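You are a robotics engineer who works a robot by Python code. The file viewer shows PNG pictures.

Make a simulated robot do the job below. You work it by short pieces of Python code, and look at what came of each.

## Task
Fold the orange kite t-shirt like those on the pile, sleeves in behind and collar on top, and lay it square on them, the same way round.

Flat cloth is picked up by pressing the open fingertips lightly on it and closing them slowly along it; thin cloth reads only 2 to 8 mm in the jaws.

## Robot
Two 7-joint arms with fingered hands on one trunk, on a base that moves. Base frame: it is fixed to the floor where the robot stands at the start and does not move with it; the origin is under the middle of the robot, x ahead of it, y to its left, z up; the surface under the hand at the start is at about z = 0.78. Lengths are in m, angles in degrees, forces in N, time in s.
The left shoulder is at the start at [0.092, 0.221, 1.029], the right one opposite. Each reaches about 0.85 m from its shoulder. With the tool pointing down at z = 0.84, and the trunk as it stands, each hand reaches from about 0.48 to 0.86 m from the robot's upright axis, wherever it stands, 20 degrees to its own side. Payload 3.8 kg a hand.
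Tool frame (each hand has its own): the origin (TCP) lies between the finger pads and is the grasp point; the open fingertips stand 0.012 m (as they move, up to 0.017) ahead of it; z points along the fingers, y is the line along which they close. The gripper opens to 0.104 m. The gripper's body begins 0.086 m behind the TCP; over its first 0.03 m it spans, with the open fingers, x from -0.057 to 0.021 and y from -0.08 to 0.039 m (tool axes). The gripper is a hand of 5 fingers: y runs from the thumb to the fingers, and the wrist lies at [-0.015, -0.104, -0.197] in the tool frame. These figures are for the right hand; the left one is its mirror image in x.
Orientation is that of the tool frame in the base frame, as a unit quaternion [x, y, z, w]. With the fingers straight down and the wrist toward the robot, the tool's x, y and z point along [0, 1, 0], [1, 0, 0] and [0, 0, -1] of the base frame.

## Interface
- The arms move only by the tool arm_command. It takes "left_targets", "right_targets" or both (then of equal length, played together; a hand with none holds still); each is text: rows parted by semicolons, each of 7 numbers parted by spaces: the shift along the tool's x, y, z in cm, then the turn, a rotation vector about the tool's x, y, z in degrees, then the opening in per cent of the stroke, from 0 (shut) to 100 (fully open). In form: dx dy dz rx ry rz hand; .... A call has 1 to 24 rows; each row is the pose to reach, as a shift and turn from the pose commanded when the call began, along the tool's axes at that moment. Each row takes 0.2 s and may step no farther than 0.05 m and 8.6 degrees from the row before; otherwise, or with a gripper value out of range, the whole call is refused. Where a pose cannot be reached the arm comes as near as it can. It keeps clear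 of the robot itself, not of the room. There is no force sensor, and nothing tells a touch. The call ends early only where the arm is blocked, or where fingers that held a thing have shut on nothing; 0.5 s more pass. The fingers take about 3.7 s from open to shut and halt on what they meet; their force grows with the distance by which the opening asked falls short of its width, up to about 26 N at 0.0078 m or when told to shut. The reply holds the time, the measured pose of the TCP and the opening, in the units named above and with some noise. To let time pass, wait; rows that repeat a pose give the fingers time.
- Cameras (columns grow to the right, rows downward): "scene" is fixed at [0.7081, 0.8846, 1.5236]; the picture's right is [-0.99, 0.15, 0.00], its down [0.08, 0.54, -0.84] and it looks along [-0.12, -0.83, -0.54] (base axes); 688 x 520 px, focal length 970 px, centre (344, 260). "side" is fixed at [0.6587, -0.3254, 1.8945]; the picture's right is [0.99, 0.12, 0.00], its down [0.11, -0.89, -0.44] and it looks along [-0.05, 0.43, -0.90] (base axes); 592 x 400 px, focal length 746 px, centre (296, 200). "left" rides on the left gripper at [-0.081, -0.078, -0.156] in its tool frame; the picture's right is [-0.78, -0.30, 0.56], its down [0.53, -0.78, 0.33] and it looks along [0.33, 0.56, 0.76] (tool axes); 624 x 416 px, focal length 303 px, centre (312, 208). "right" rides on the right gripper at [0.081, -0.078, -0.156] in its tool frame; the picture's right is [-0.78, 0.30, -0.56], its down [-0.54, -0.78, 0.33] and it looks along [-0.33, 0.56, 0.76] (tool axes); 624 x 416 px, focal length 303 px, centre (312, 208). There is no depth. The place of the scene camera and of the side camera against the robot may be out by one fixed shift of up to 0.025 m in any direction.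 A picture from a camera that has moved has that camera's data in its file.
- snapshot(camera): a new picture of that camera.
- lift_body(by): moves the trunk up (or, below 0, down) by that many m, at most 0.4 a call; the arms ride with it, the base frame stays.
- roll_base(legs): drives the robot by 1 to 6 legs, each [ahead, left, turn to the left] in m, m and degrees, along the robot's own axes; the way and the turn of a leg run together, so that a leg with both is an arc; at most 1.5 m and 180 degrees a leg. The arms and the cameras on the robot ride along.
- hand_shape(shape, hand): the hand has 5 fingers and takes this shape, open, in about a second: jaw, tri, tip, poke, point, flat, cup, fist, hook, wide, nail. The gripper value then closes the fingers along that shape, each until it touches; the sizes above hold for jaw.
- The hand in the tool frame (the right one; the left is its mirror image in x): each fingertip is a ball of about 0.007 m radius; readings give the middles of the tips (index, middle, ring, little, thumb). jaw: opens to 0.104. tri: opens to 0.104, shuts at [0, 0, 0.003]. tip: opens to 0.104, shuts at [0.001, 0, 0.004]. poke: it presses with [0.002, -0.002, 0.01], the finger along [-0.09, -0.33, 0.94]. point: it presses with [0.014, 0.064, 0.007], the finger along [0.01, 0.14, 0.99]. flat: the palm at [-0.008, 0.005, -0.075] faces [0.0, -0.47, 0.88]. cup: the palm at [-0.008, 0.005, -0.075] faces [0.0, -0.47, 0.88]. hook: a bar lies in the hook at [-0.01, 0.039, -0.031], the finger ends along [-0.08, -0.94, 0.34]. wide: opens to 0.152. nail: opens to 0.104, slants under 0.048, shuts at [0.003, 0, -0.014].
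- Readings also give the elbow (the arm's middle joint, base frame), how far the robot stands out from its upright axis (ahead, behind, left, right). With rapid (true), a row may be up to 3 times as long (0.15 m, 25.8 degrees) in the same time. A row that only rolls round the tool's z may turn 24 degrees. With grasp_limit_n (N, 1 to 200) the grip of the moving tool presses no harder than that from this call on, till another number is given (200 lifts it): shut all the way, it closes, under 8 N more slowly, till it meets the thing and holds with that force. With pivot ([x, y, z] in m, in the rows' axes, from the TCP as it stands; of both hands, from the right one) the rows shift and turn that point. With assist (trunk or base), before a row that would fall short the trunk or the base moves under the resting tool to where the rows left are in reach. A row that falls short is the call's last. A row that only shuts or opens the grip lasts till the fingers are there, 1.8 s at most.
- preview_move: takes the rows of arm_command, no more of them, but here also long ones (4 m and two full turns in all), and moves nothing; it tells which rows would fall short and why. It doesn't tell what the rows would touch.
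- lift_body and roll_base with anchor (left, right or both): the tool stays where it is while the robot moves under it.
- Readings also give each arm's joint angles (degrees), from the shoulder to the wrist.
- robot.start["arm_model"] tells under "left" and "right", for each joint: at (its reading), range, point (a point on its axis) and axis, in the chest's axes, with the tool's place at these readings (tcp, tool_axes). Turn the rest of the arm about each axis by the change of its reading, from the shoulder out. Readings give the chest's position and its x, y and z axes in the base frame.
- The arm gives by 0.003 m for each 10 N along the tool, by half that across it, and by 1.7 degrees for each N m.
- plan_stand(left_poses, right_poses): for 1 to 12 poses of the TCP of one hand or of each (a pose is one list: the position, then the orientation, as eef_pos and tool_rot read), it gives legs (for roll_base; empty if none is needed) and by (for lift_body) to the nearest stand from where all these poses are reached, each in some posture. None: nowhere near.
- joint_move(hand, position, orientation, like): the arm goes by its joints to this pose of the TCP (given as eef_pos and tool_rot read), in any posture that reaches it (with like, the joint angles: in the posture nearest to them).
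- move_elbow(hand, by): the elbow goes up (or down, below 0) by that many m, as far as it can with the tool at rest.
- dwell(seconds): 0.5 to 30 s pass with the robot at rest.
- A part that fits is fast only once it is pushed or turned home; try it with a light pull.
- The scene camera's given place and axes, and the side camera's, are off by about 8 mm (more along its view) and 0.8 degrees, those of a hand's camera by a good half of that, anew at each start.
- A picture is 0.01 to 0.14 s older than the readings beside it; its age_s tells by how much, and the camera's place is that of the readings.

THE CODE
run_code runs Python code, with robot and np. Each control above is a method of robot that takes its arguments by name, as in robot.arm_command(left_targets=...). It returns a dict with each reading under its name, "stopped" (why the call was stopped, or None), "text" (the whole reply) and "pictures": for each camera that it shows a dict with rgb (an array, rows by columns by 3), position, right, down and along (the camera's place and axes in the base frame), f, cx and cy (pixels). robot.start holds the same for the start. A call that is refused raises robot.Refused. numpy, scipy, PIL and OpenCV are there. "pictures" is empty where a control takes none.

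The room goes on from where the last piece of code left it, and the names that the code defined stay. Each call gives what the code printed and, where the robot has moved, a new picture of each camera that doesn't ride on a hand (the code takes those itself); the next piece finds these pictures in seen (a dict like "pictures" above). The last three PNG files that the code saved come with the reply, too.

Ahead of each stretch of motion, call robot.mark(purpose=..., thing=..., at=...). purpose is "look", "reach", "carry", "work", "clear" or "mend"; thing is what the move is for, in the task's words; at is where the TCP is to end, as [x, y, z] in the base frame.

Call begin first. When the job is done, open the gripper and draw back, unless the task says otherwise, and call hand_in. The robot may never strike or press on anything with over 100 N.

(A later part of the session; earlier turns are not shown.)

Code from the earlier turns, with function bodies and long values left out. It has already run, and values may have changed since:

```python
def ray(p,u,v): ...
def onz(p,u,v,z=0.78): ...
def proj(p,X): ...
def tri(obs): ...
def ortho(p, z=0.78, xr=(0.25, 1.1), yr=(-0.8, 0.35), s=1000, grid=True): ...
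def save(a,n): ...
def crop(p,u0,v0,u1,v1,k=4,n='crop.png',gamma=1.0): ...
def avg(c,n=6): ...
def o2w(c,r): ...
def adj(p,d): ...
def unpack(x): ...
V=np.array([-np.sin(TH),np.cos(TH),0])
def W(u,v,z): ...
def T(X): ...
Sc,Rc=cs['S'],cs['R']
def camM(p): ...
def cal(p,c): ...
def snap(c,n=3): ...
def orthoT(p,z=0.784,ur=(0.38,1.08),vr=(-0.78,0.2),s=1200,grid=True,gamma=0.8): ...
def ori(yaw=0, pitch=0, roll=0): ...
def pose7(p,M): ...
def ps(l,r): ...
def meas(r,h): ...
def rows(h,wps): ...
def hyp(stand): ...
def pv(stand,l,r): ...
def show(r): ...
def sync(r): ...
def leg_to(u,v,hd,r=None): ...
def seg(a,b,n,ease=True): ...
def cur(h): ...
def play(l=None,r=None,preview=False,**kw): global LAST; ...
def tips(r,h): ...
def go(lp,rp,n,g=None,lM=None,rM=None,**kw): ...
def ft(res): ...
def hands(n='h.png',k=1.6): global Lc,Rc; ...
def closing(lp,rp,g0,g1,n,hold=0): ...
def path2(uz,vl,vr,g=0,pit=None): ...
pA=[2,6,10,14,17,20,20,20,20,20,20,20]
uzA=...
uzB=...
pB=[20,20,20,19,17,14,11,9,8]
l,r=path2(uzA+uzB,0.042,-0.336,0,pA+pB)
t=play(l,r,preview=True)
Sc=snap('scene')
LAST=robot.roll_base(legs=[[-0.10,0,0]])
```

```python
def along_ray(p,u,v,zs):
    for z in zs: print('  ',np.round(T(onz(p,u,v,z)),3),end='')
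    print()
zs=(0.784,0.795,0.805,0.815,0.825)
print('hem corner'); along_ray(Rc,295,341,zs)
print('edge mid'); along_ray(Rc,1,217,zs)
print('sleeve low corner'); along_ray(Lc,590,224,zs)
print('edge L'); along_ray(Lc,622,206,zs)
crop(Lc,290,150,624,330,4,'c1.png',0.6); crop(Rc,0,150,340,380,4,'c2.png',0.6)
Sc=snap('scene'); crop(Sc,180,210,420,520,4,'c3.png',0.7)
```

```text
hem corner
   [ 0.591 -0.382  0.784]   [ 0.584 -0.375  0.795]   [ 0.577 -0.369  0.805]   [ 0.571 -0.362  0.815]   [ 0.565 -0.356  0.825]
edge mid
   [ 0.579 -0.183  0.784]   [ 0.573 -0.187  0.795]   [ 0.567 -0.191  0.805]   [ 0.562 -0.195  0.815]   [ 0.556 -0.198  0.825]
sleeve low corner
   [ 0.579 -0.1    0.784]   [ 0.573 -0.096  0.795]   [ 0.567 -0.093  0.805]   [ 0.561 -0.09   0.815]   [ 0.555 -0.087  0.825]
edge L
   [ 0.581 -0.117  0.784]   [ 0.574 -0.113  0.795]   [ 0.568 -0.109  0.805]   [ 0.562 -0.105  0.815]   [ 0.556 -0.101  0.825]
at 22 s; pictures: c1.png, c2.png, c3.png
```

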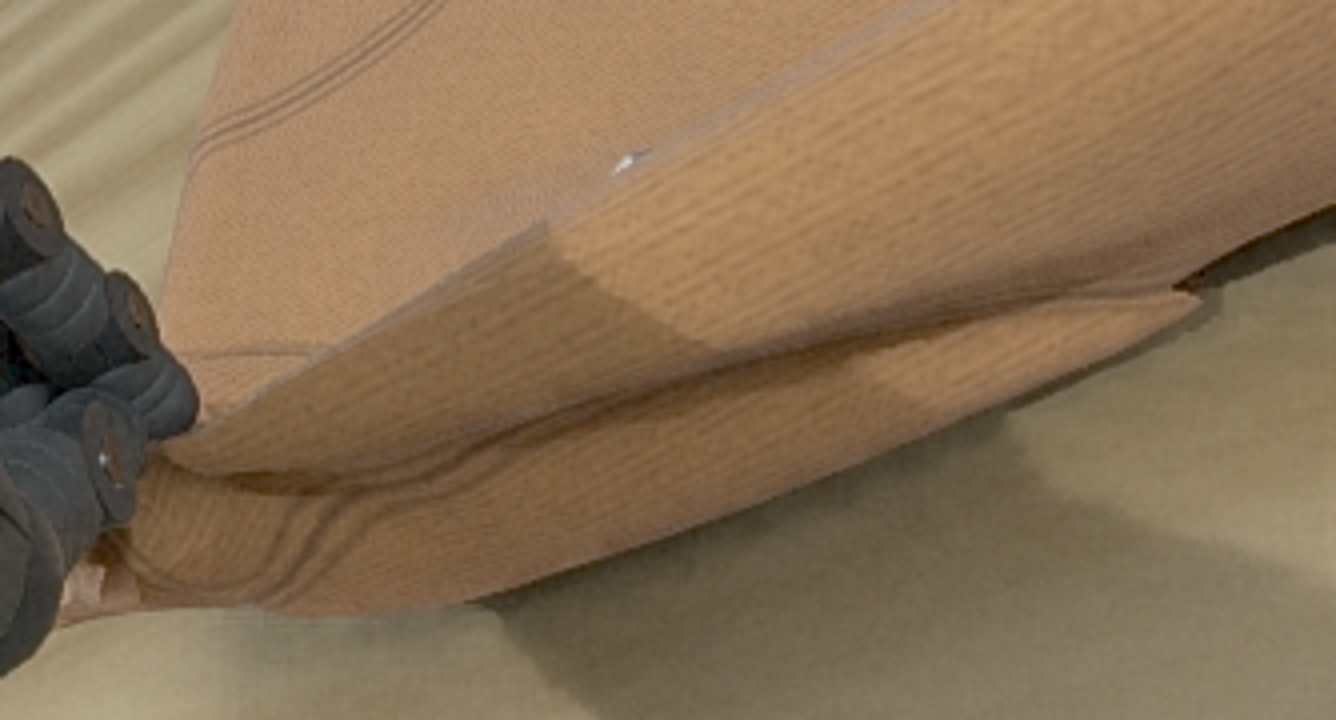

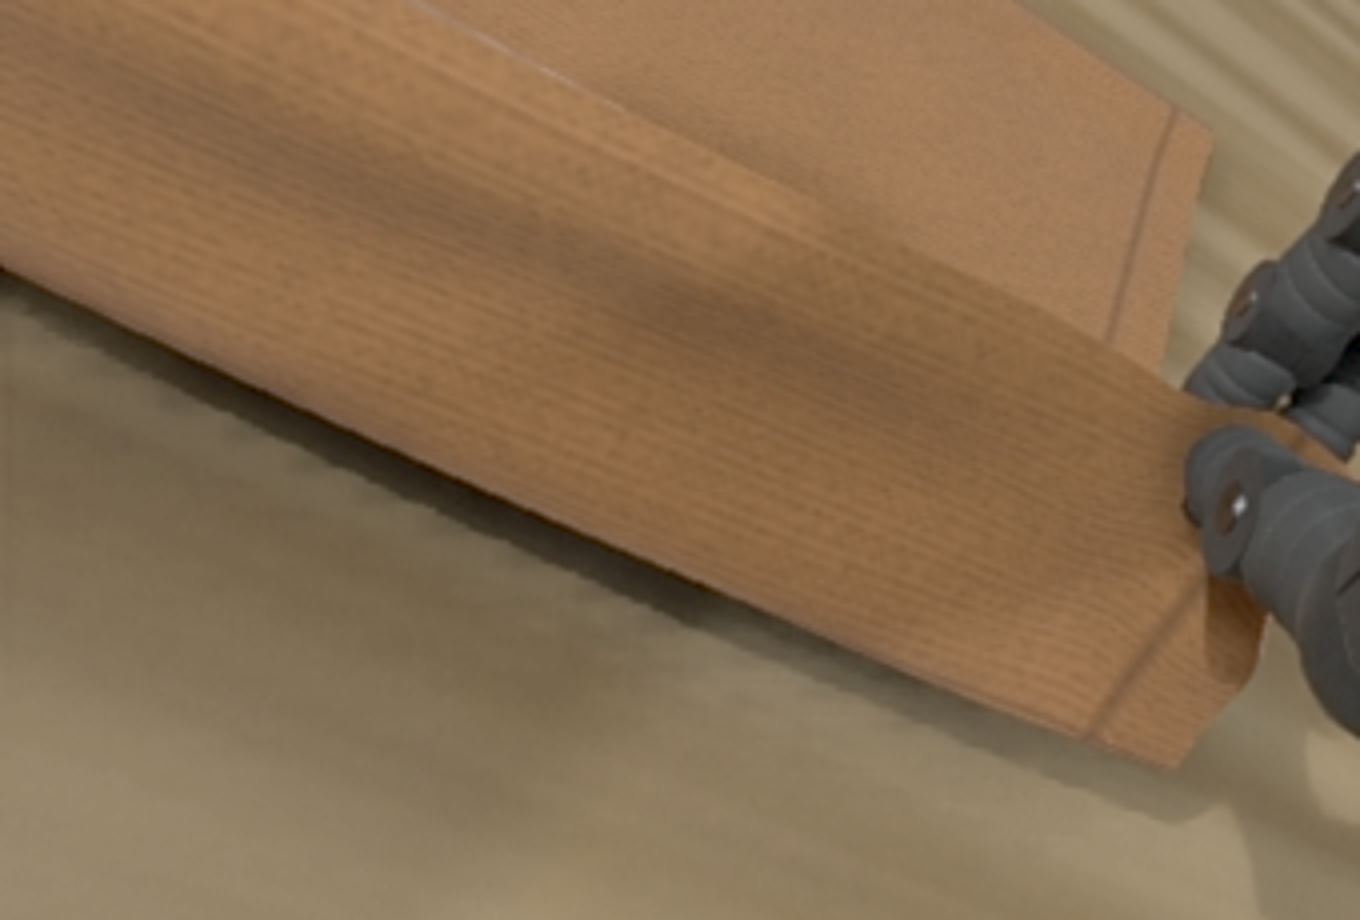

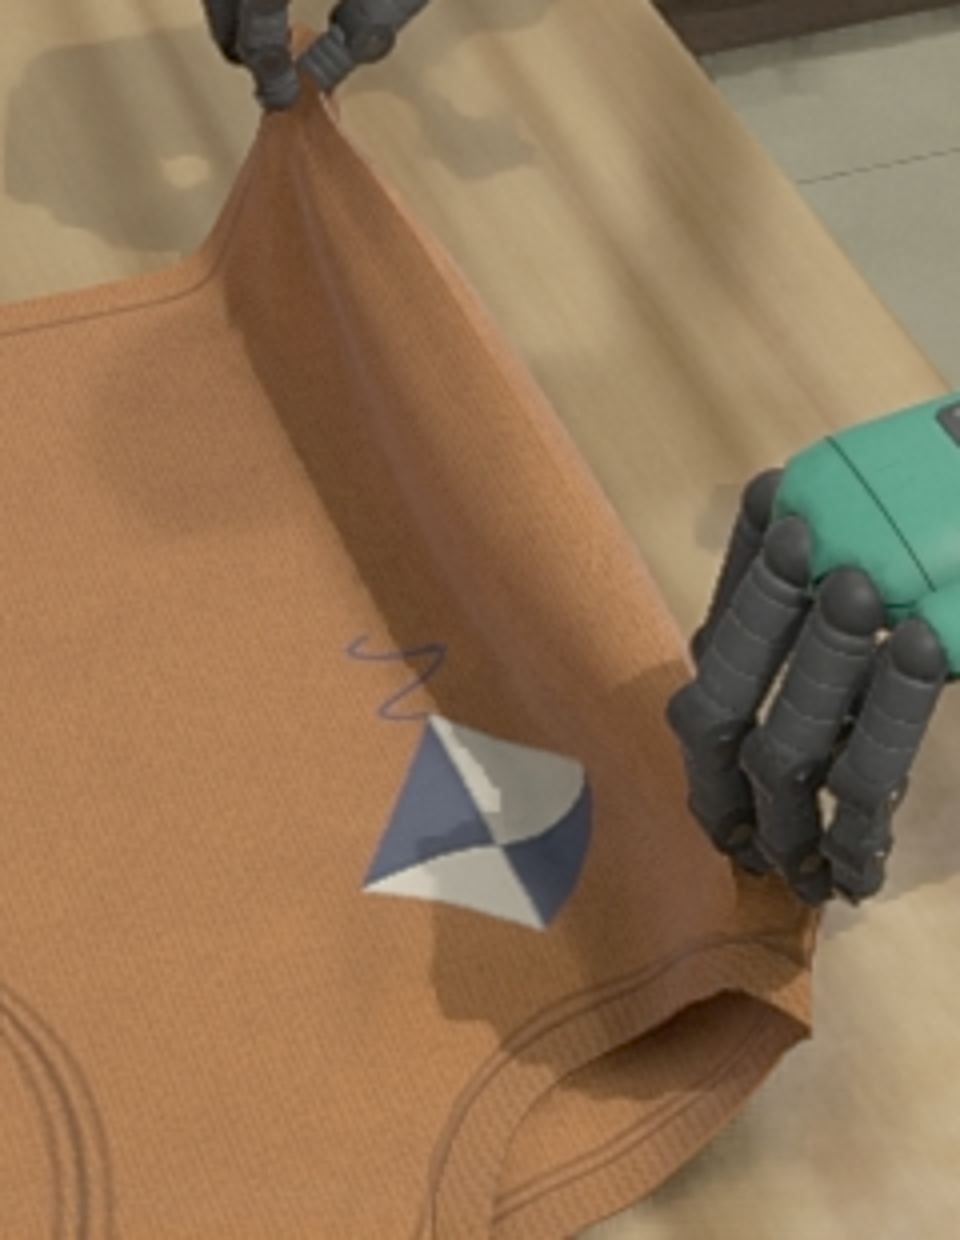

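```python
uzA=[(0.592,0.860),(0.592,0.858),(0.591,0.855),(0.590,0.851),(0.588,0.846),(0.584,0.841),(0.578,0.837)]
pA=[25,31,37,42,46,48,48]
uzB=[(0.570,0.833),(0.560,0.828),(0.550,0.823),(0.540,0.818),(0.530,0.813),(0.522,0.81)]
pB=[48,48,48,48,46,44]
l,r=path2(uzA+uzB,0.043,-0.337,0,pA+pB)
t=play(l,r,preview=True)
Sc=snap('scene')
for uv in [(255,229),(266,222),(277,212),(290,196),(297,180),(233,277)]:
    d=ray(Sc,*uv); tt=(-0.336-Sc['position']@V)/(d@V); print(uv,np.round(T(Sc['position']+tt*d),3))
```

```text
left hand would fall short: row 13 (row 13: joint 4 at its end (1 is at the shoulder); short by 0.006 m and 1.0 degrees; the last pose is in reach with the trunk moved by 0.05 m; with assist the robot looks for a place from which the rows are in reach)
right hand would fall short: row 13 (row 13: joint 4 at its end (1 is at the shoulder); short by 0.008 m and 2.0 degrees; the last pose is in reach with the trunk moved by 0.05 m; with assist the robot looks for a place from which the rows are in reach)
(255, 229) [ 0.595 -0.336  0.863]
(266, 222) [ 0.58  -0.336  0.87 ]
(277, 212) [ 0.565 -0.336  0.881]
(290, 196) [ 0.546 -0.336  0.901]
(297, 180) [ 0.537 -0.336  0.922]
(233, 277) [ 0.628 -0.336  0.797]
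at 22 s; pictures: scene, side
```

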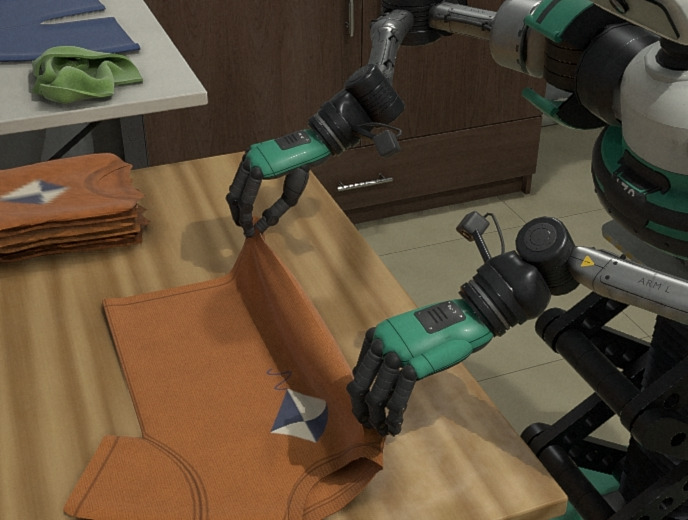

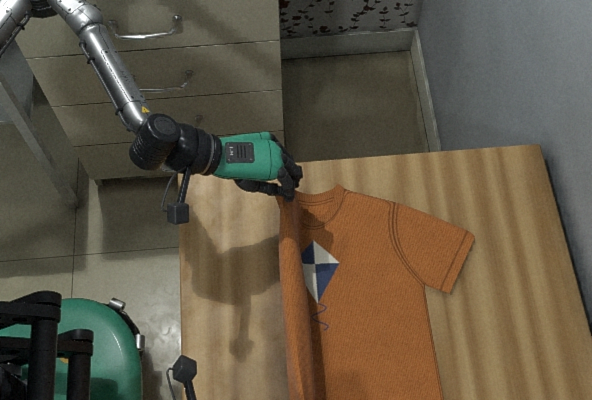

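```python
res=play(l[:len(uzA)],r[:len(uzA)]); hands()
Sc=snap('scene'); crop(Sc,180,210,460,520,4,'c3.png',0.7)
```

```text
t 24.0 stop None | base [0.0548, -0.1303, 12.7]
 left T[0.5778 0.0428 0.8373] cmdz 0.8370 open 0.0003
 right T[ 0.5775 -0.3372  0.8375] cmdz 0.8370 open 0.0063
at 24 s; pictures: scene, side, h.png, c3.png
```

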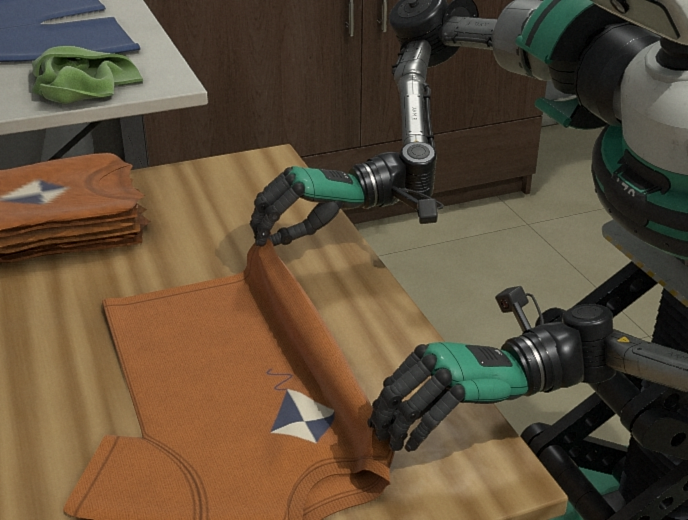

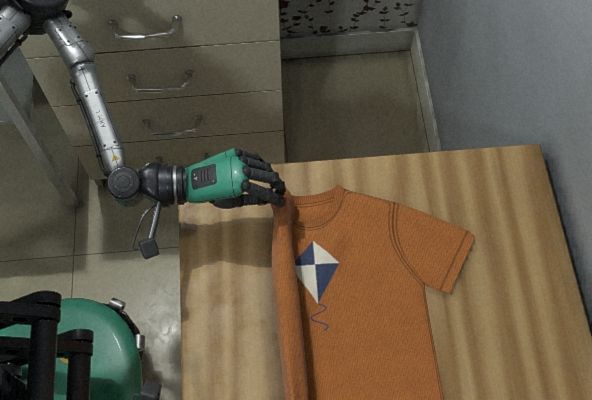

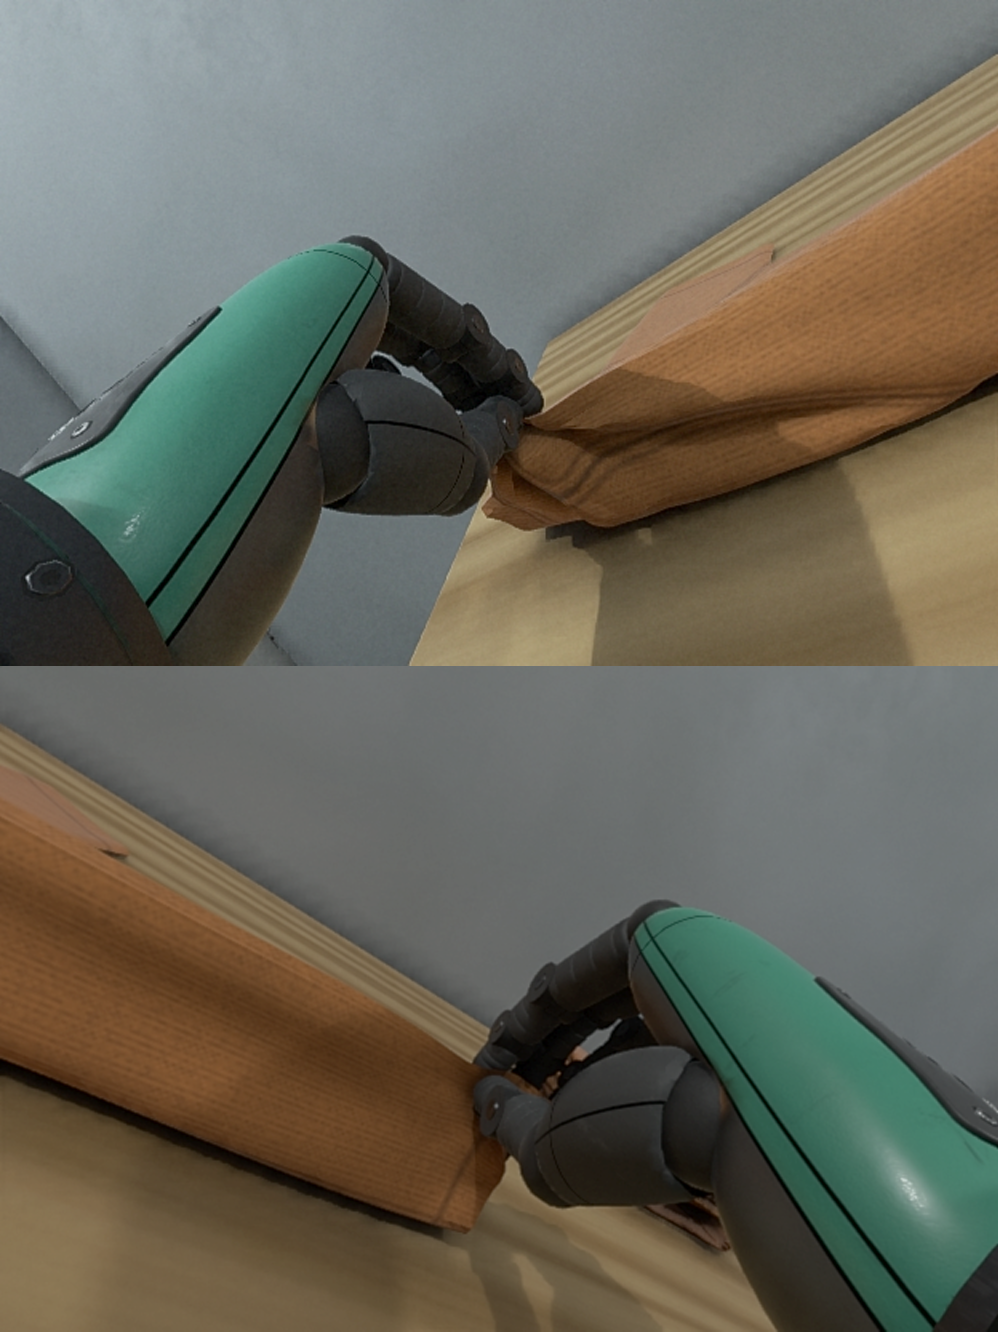

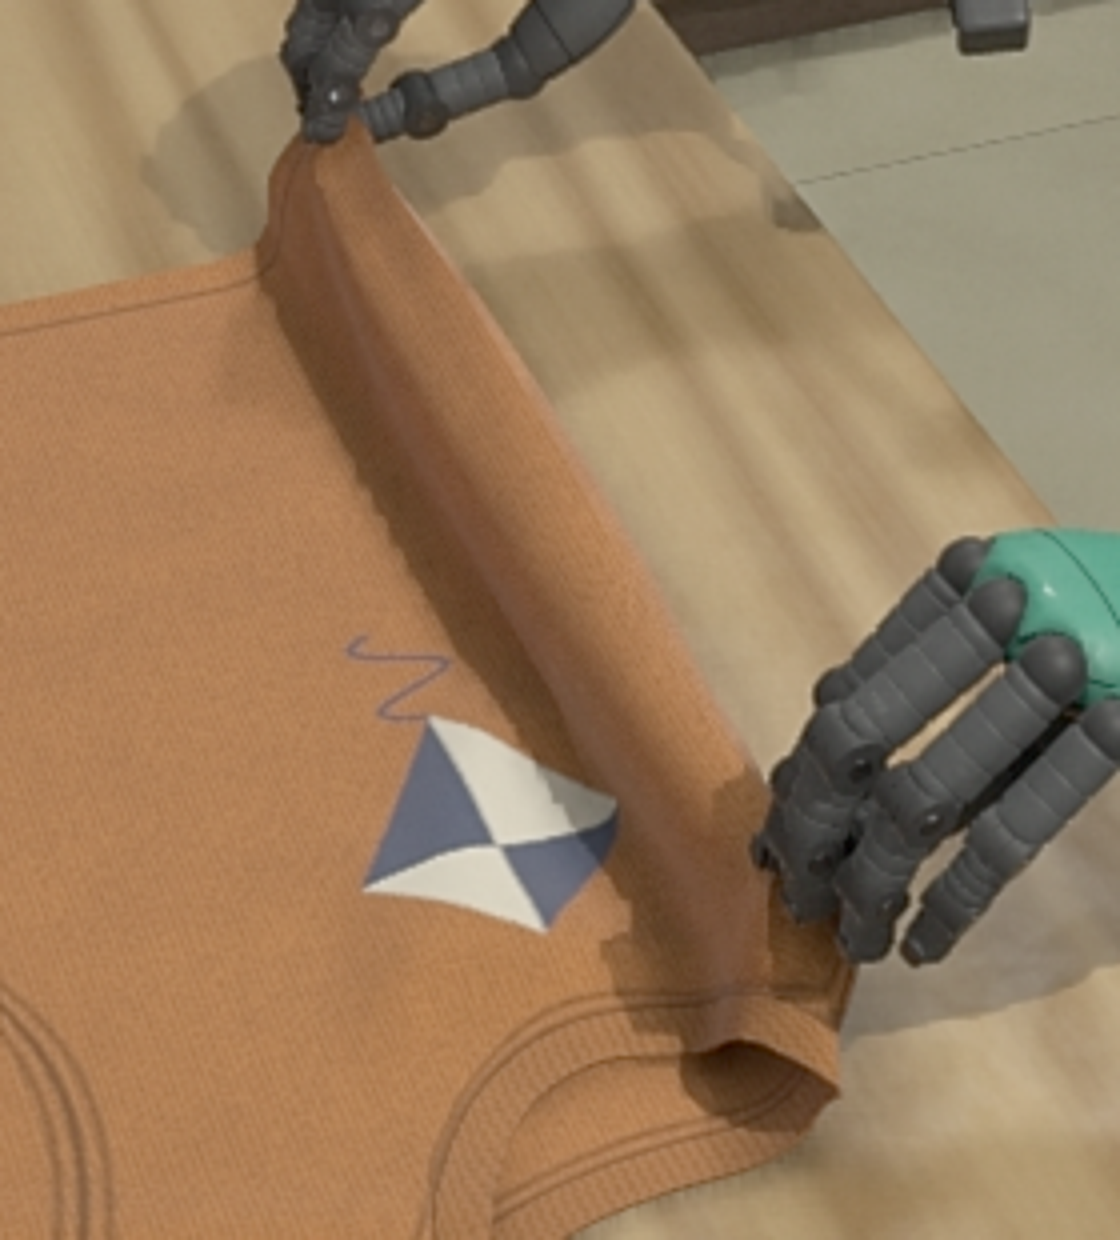

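```python
uzB=[(0.574,0.833),(0.568,0.829),(0.561,0.825),(0.553,0.821),(0.545,0.817),(0.538,0.813),(0.533,0.810),(0.531,0.808)]
l,r=path2(uzB,0.043,-0.337,0,[48]*len(uzB))
res=play(l,r); hands()
Sc=snap('scene'); crop(Sc,180,210,460,520,4,'c3.png',0.7)
```

```text
t 26.3 stop None | base [0.0548, -0.1303, 12.7]
 left T[0.5306 0.0427 0.808 ] cmdz 0.8080 open 0.0003
 right T[ 0.5306 -0.3372  0.8085] cmdz 0.8080 open 0.0063
at 26 s; pictures: scene, side, h.png, c3.png
```

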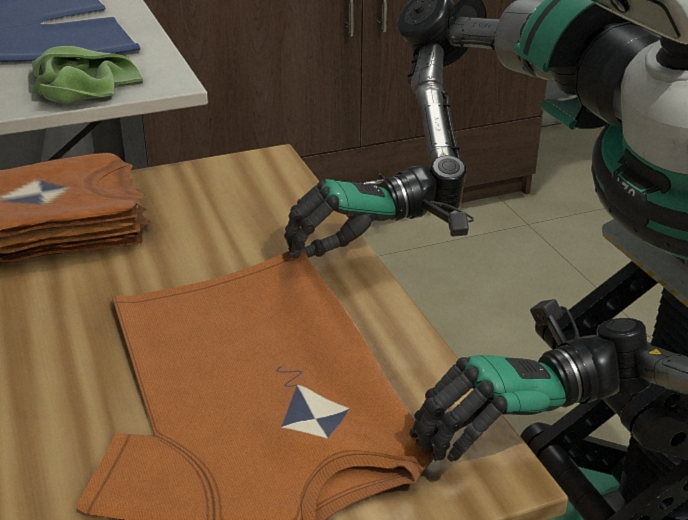

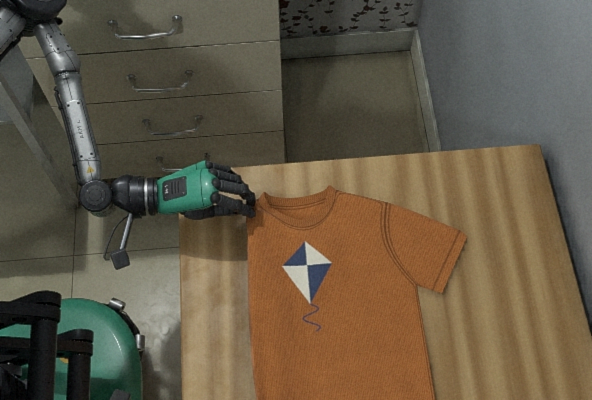

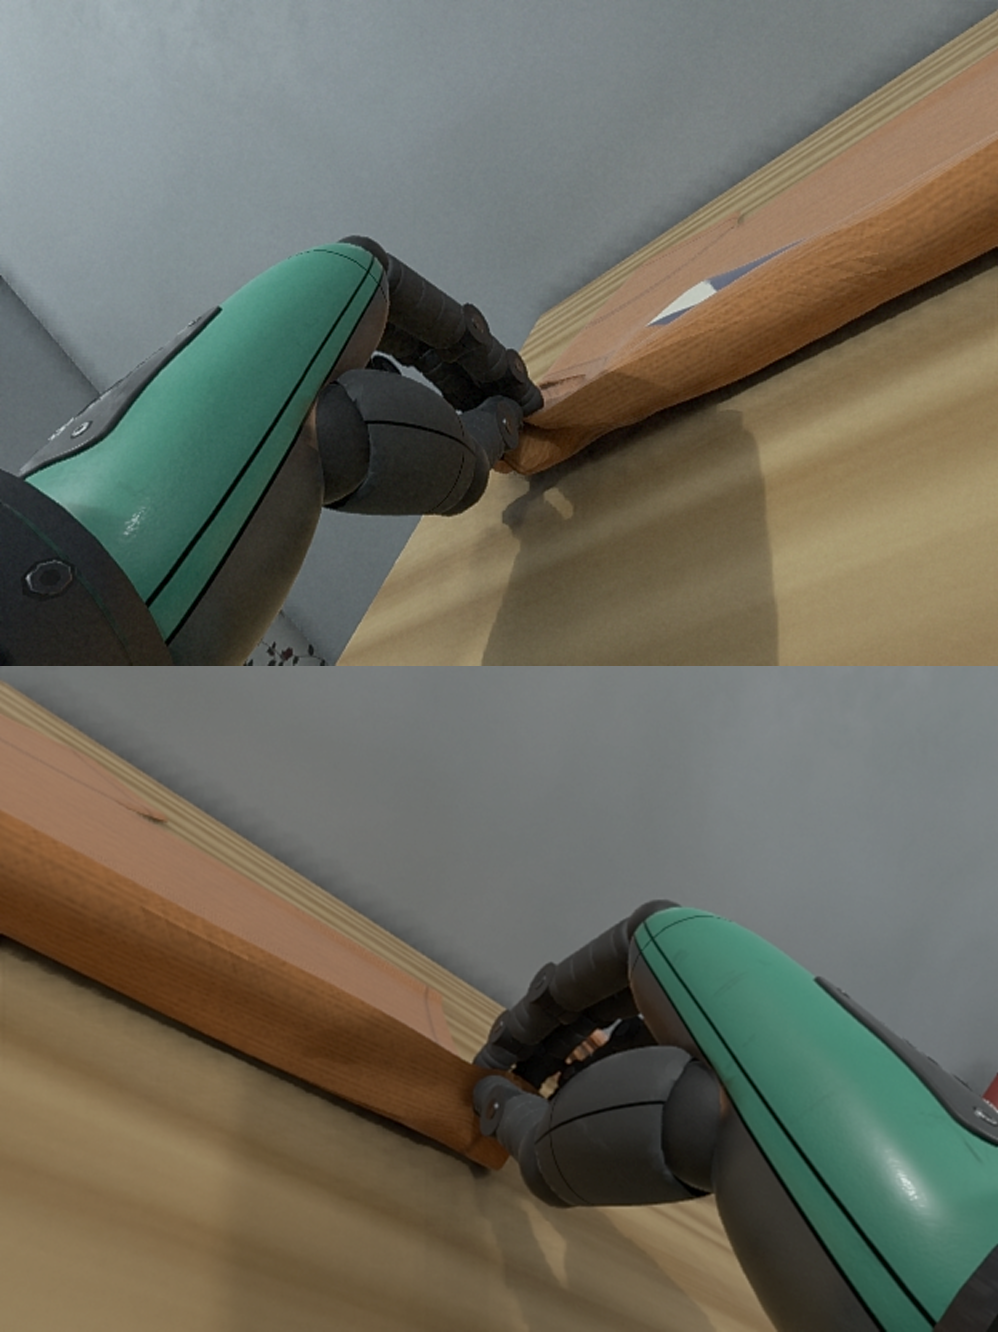

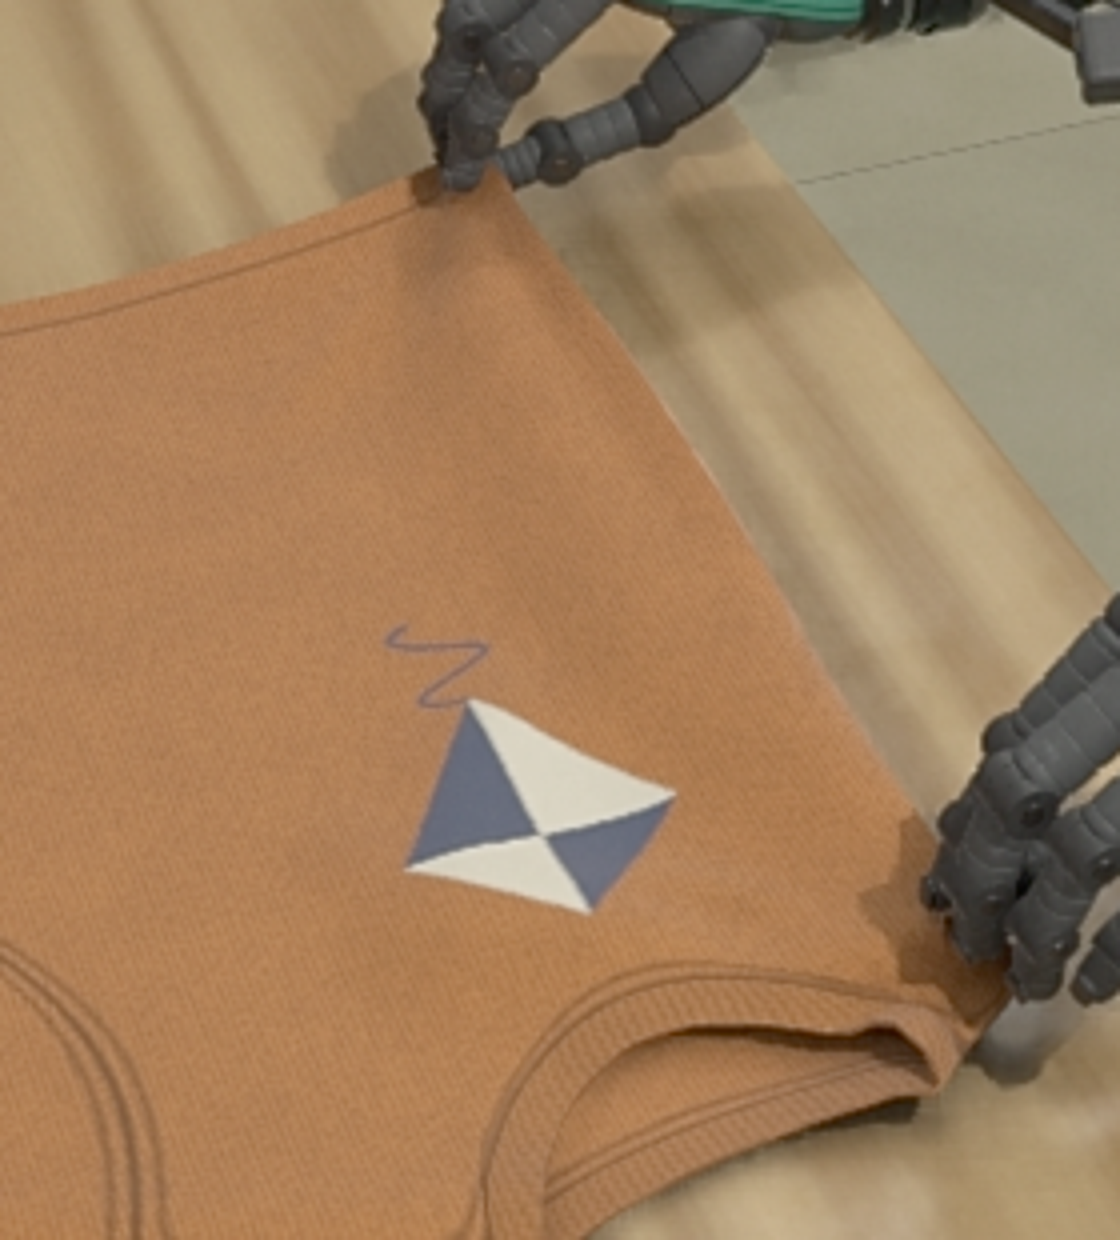

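```python
robot.mark(purpose='clear',thing='orange kite t-shirt, near fold',at=[float(a) for a in W(0.545,0.043,0.86)])
K=[(0.532,0.804,45,0),(0.533,0.802,42,0),(0.533,0.802,42,6),(0.533,0.803,42,12),(0.533,0.805,42,18),(0.533,0.807,42,24),(0.533,0.810,42,30),(0.533,0.814,42,35),(0.534,0.822,40,40),(0.537,0.834,36,44),(0.543,0.848,30,46),(0.552,0.86,24,46)]
l=[(W(u,0.043,z),ori(0,p),g) for u,z,p,g in K]; r=[(W(u,-0.337,z),ori(0,p),g) for u,z,p,g in K]
t=play(l,r,preview=True)
if 'every row' in t:
    res=play(l,r); hands()
    Sc,Dc=snap('scene'),snap('side')
    a=orthoT(Sc,0.787,(0.42,0.95),(-0.42,0.15),1300); b=orthoT(Dc,0.787,(0.42,0.95),(-0.42,0.15),1300)
    save(np.hstack([a,b]),'o1.png')
```

```text
left hand would fall short: row 9, 10, 11, 12 (row 9: joint 4 at its end (1 is at the shoulder); short by 0.009 m and 2.0 degrees; another posture of the arm reaches the last pose; with assist the robot looks for a place from which the rows are in reach)
right hand would fall short: row 8, 9, 10, 11, 12 (row 8: joint 4 at its end (1 is at the shoulder); short by 0.004 m and 0.0 degrees; another posture of the arm reaches the last pose; with assist the robot looks for a place from which the rows are in reach)
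at 26 s; pictures: scene, side
```

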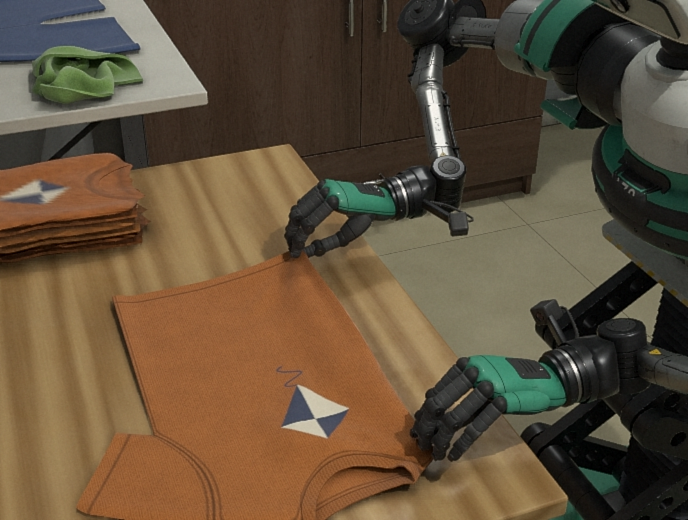

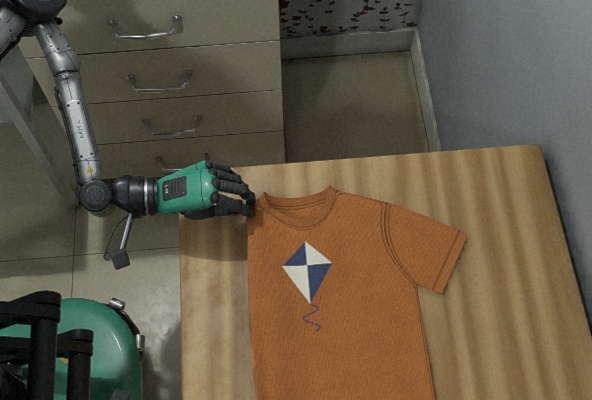

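```python
K=[(0.532,0.804,45,0),(0.533,0.802,42,0),(0.533,0.802,42,6),(0.533,0.803,41,12),(0.533,0.804,39,18),(0.533,0.806,34,24),(0.533,0.809,26,30),(0.533,0.813,18,35),(0.533,0.820,10,40),(0.534,0.831,4,44),(0.540,0.843,0,46),(0.555,0.852,0,46),(0.58,0.855,0,46),(0.61,0.852,0,46),(0.64,0.846,0,46),(0.665,0.838,0,46),(0.68,0.83,0,46)]
l=[(W(u,0.043,z),ori(0,p),g) for u,z,p,g in K]; r=[(W(u,-0.337,z),ori(0,p),g) for u,z,p,g in K]
t=play(l,r,preview=True)
def tops(z=0.787,ur=(0.42,0.95),vr=(-0.42,0.15),s=1300,n='o1.png'):
    global Sc,Dc
    Sc,Dc=snap('scene'),snap('side')
    save(np.hstack([orthoT(Sc,z,ur,vr,s),orthoT(Dc,z,ur,vr,s)]),n)
if 'every row' in t:
    robot.mark(purpose='clear',thing='orange kite t-shirt, near fold',at=[float(a) for a in W(0.68,0.043,0.83)])
    res=play(l,r); hands(); tops()
```

```text
every row is in reach
t 30.8 stop None | base [0.0548, -0.1303, 12.7]
 left T[0.6792 0.0426 0.8307] cmdz 0.8300 open 0.0469
 right T[ 0.6795 -0.3368  0.8299] cmdz 0.8300 open 0.0462
at 31 s; pictures: scene, side, h.png, o1.png
```

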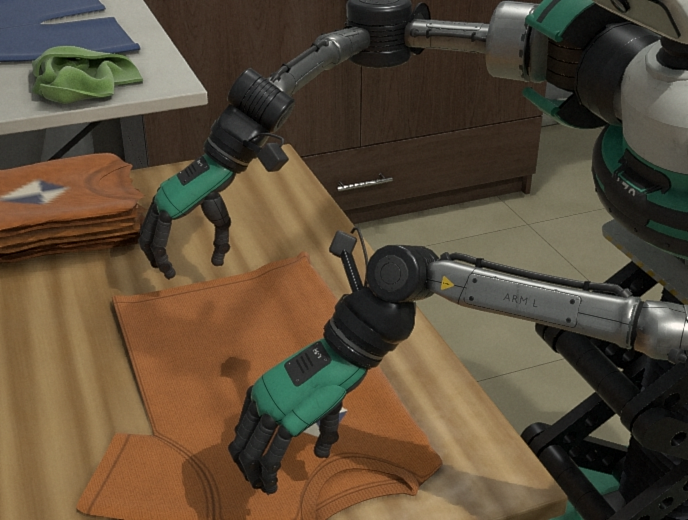

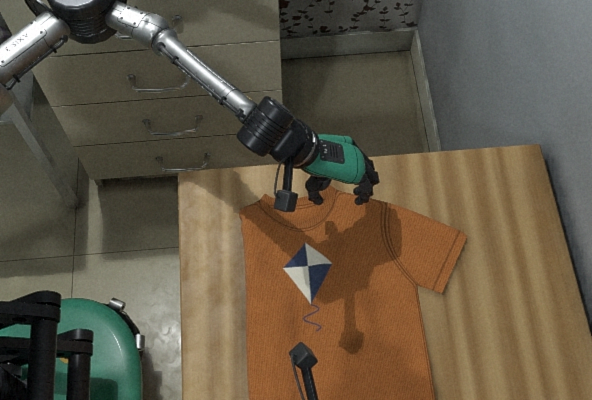

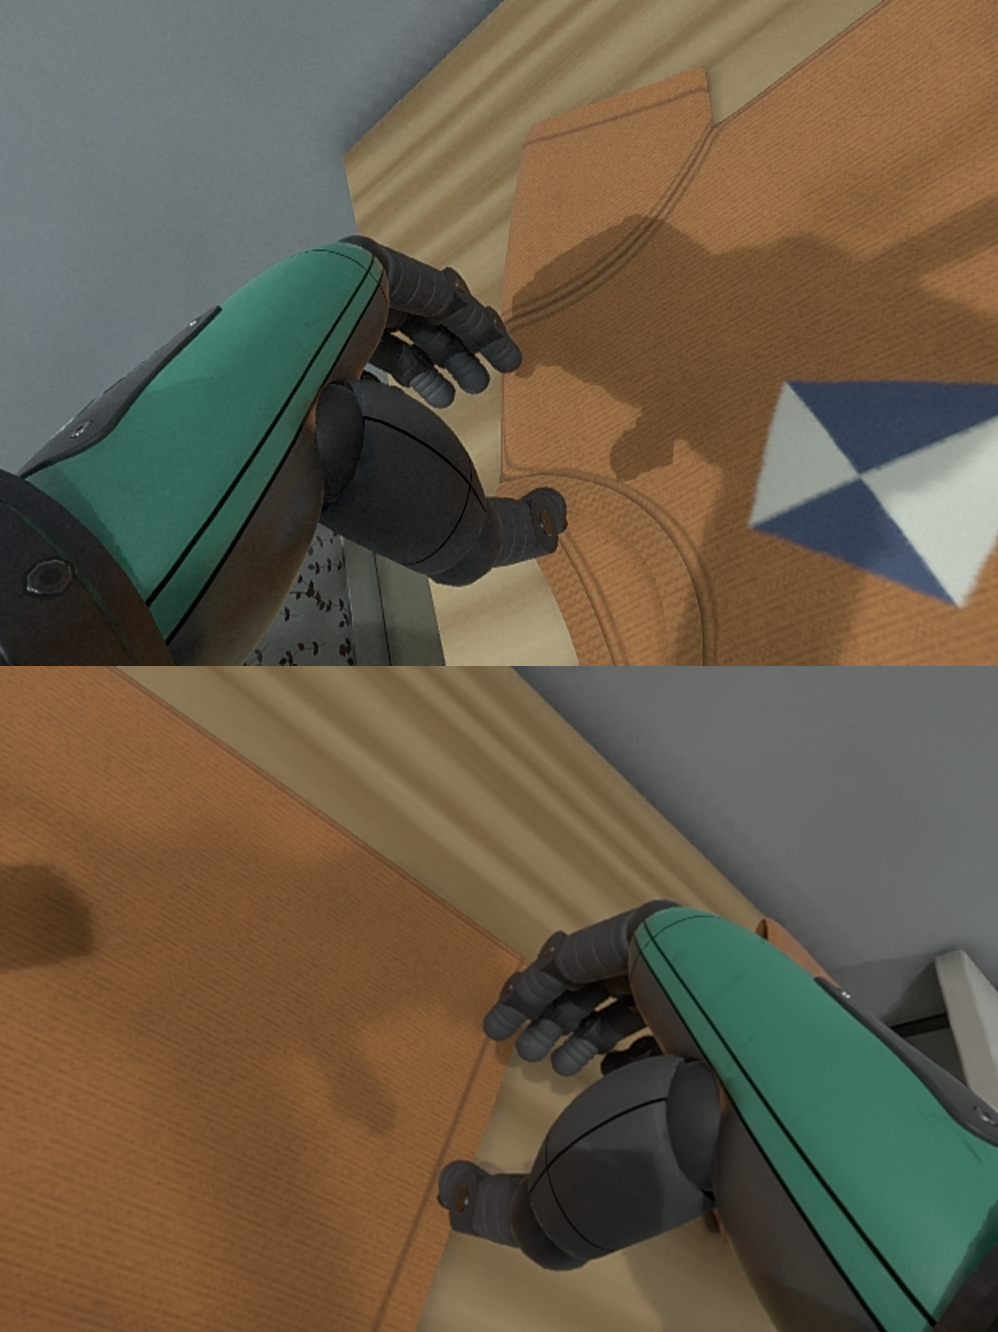

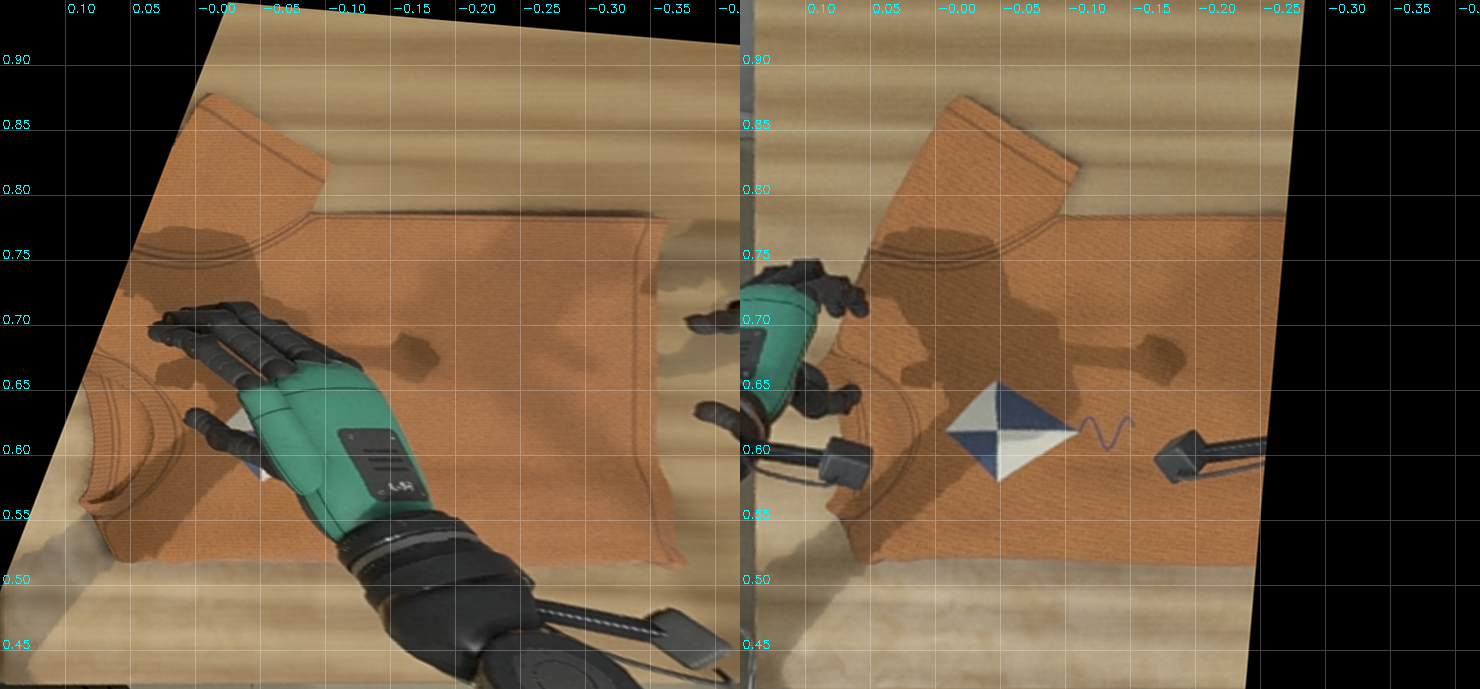

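```python
for pit in (-20,-30,-40,-48):
    uz=[(0.70,0.79),(0.58,0.93),(0.57,0.90),(0.63,0.86),(0.65,0.838),(0.70,0.806)]
    l,r=path2(uz,0.04,-0.333,46,[0,pit/2,pit*0.7,pit,pit,pit]); print(pit); play(l,r,preview=True)
print(LAST['left_joint angles'],LAST['right_joint angles'])
a=orthoT(Lc,0.785,(0.55,0.9),(-0.15,0.15),2200); b=orthoT(Rc,0.785,(0.55,0.9),(-0.42,-0.12),2200)
save(np.hstack([a,b]),'o1.png')
```

```text
-20
every row is in reach
-30
every row is in reach
-40
left hand would fall short: row 6 (row 6: the arm is stretched; short by 0.009 m and 0.0 degrees; the last pose is in reach with the trunk moved by -0.05 m; with assist the robot looks for a place from which the rows are in reach)
right hand would fall short: row 6 (row 6: the arm is stretched; short by 0.008 m and 0.0 degrees; the last pose is in reach with the trunk moved by -0.05 m; with assist the robot looks for a place from which the rows are in reach)
-48
left hand would fall short: row 6 (row 6: the arm is stretched; short by 0.044 m and 0.0 degrees; the last pose is in reach with the trunk moved by -0.1 m; with assist the robot looks for a place from which the rows are in reach)
right hand would fall short: row 6 (row 6: the arm is stretched; short by 0.044 m and 0.0 degrees; the last pose is in reach with the trunk moved by -0.1 m; with assist the robot looks for a place from which the rows are in reach)
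[112.1, 48.1, -97.2, 96.2, 63.2, -63.0, 56.0] [101.8, 50.4, -84.2, 96.3, 59.3, -67.2, 50.8]
at 31 s; pictures: scene, side, o1.png
```

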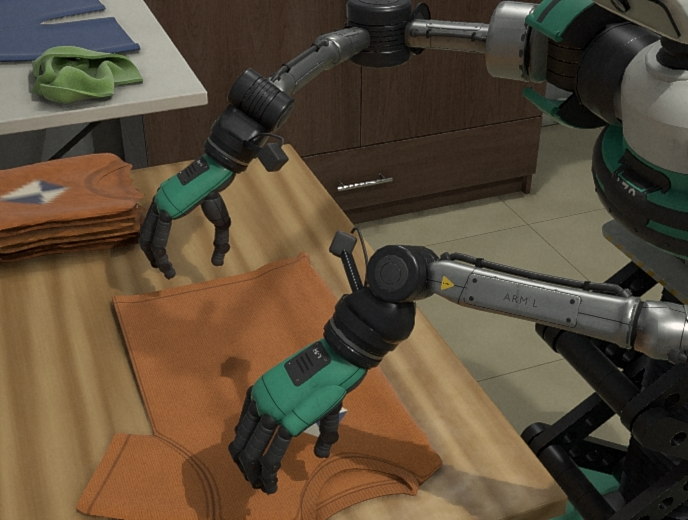

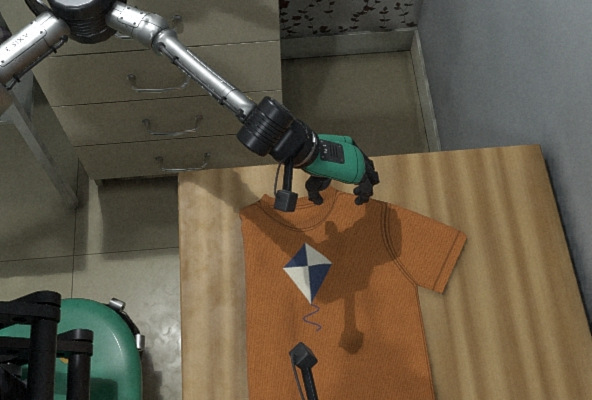

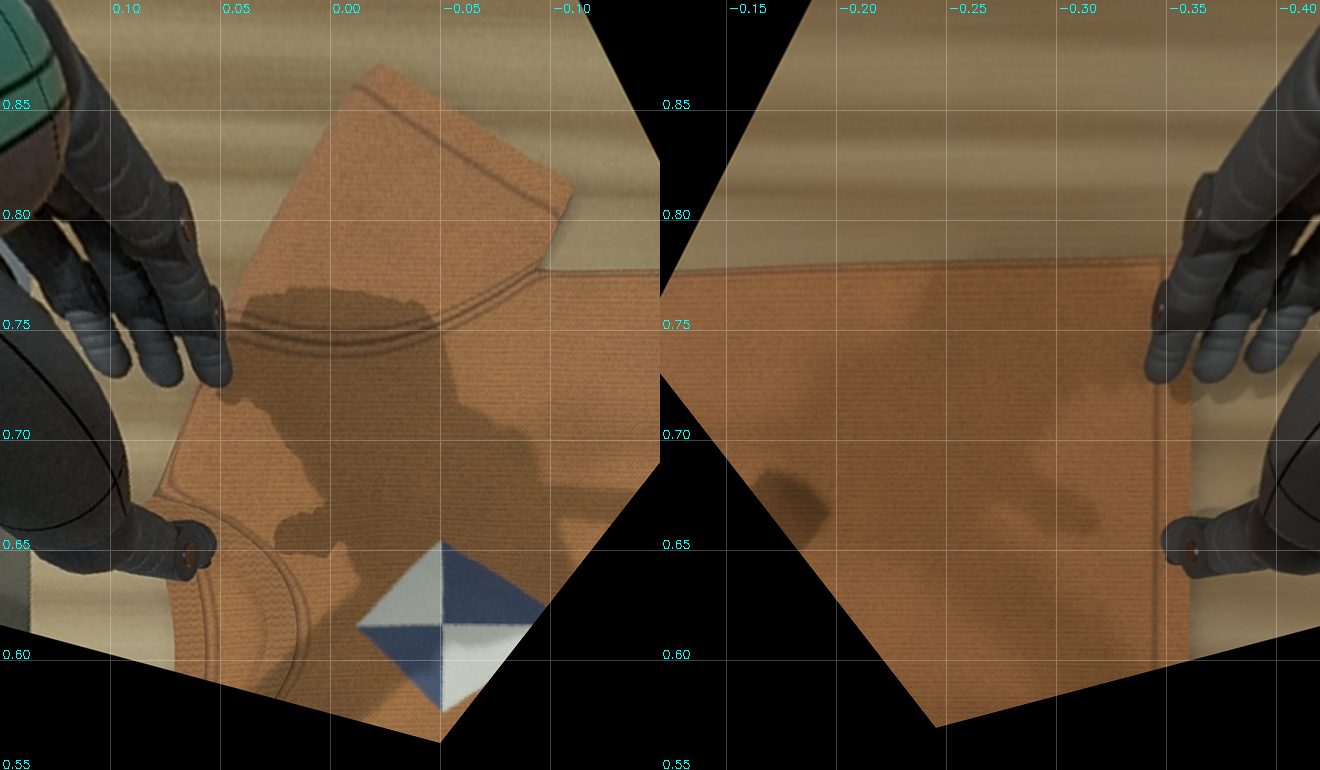

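```python
robot.mark(purpose='reach',thing='orange kite t-shirt, far shoulder and hem',at=[float(a) for a in W(0.695,0.036,0.79)])
l=seg(cur('left'),(W(0.695,0.036,0.803),ori(),46),3,False); l+=seg(l[-1],(W(0.695,0.036,0.790),ori(),46),3,False)
r=seg(cur('right'),(W(0.698,-0.337,0.803),ori(),46),3,False); r+=seg(r[-1],(W(0.698,-0.337,0.790),ori(),46),3,False)
res=play(l,r); ft(res); hands()
```

```text
t 32.4 stop None | base [0.0548, -0.1303, 12.7]
 left T[0.6944 0.0361 0.7904] cmdz 0.7900 open 0.0469
 right T[ 0.698  -0.3367  0.7909] cmdz 0.7900 open 0.0462
left [[-0.007, 0.0306, 0.0043], [0.0114, 0.0308, 0.0042], [0.0274, 0.0312, -0.0001], [0.0424, 0.0322, -0.0115], [0.0009, -0.0322, 0.003]] tipz [0.7861 0.7863 0.7906 0.802  0.7874]
right [[0.006, 0.0301, 0.0039], [-0.0112, 0.0312, 0.0043], [-0.027, 0.0319, 0.0004], [-0.0424, 0.0335, -0.0123], [-0.0009, -0.0321, 0.0029]] tipz [0.7871 0.7867 0.7907 0.8034 0.7879]
at 32 s; pictures: scene, side, h.png
```

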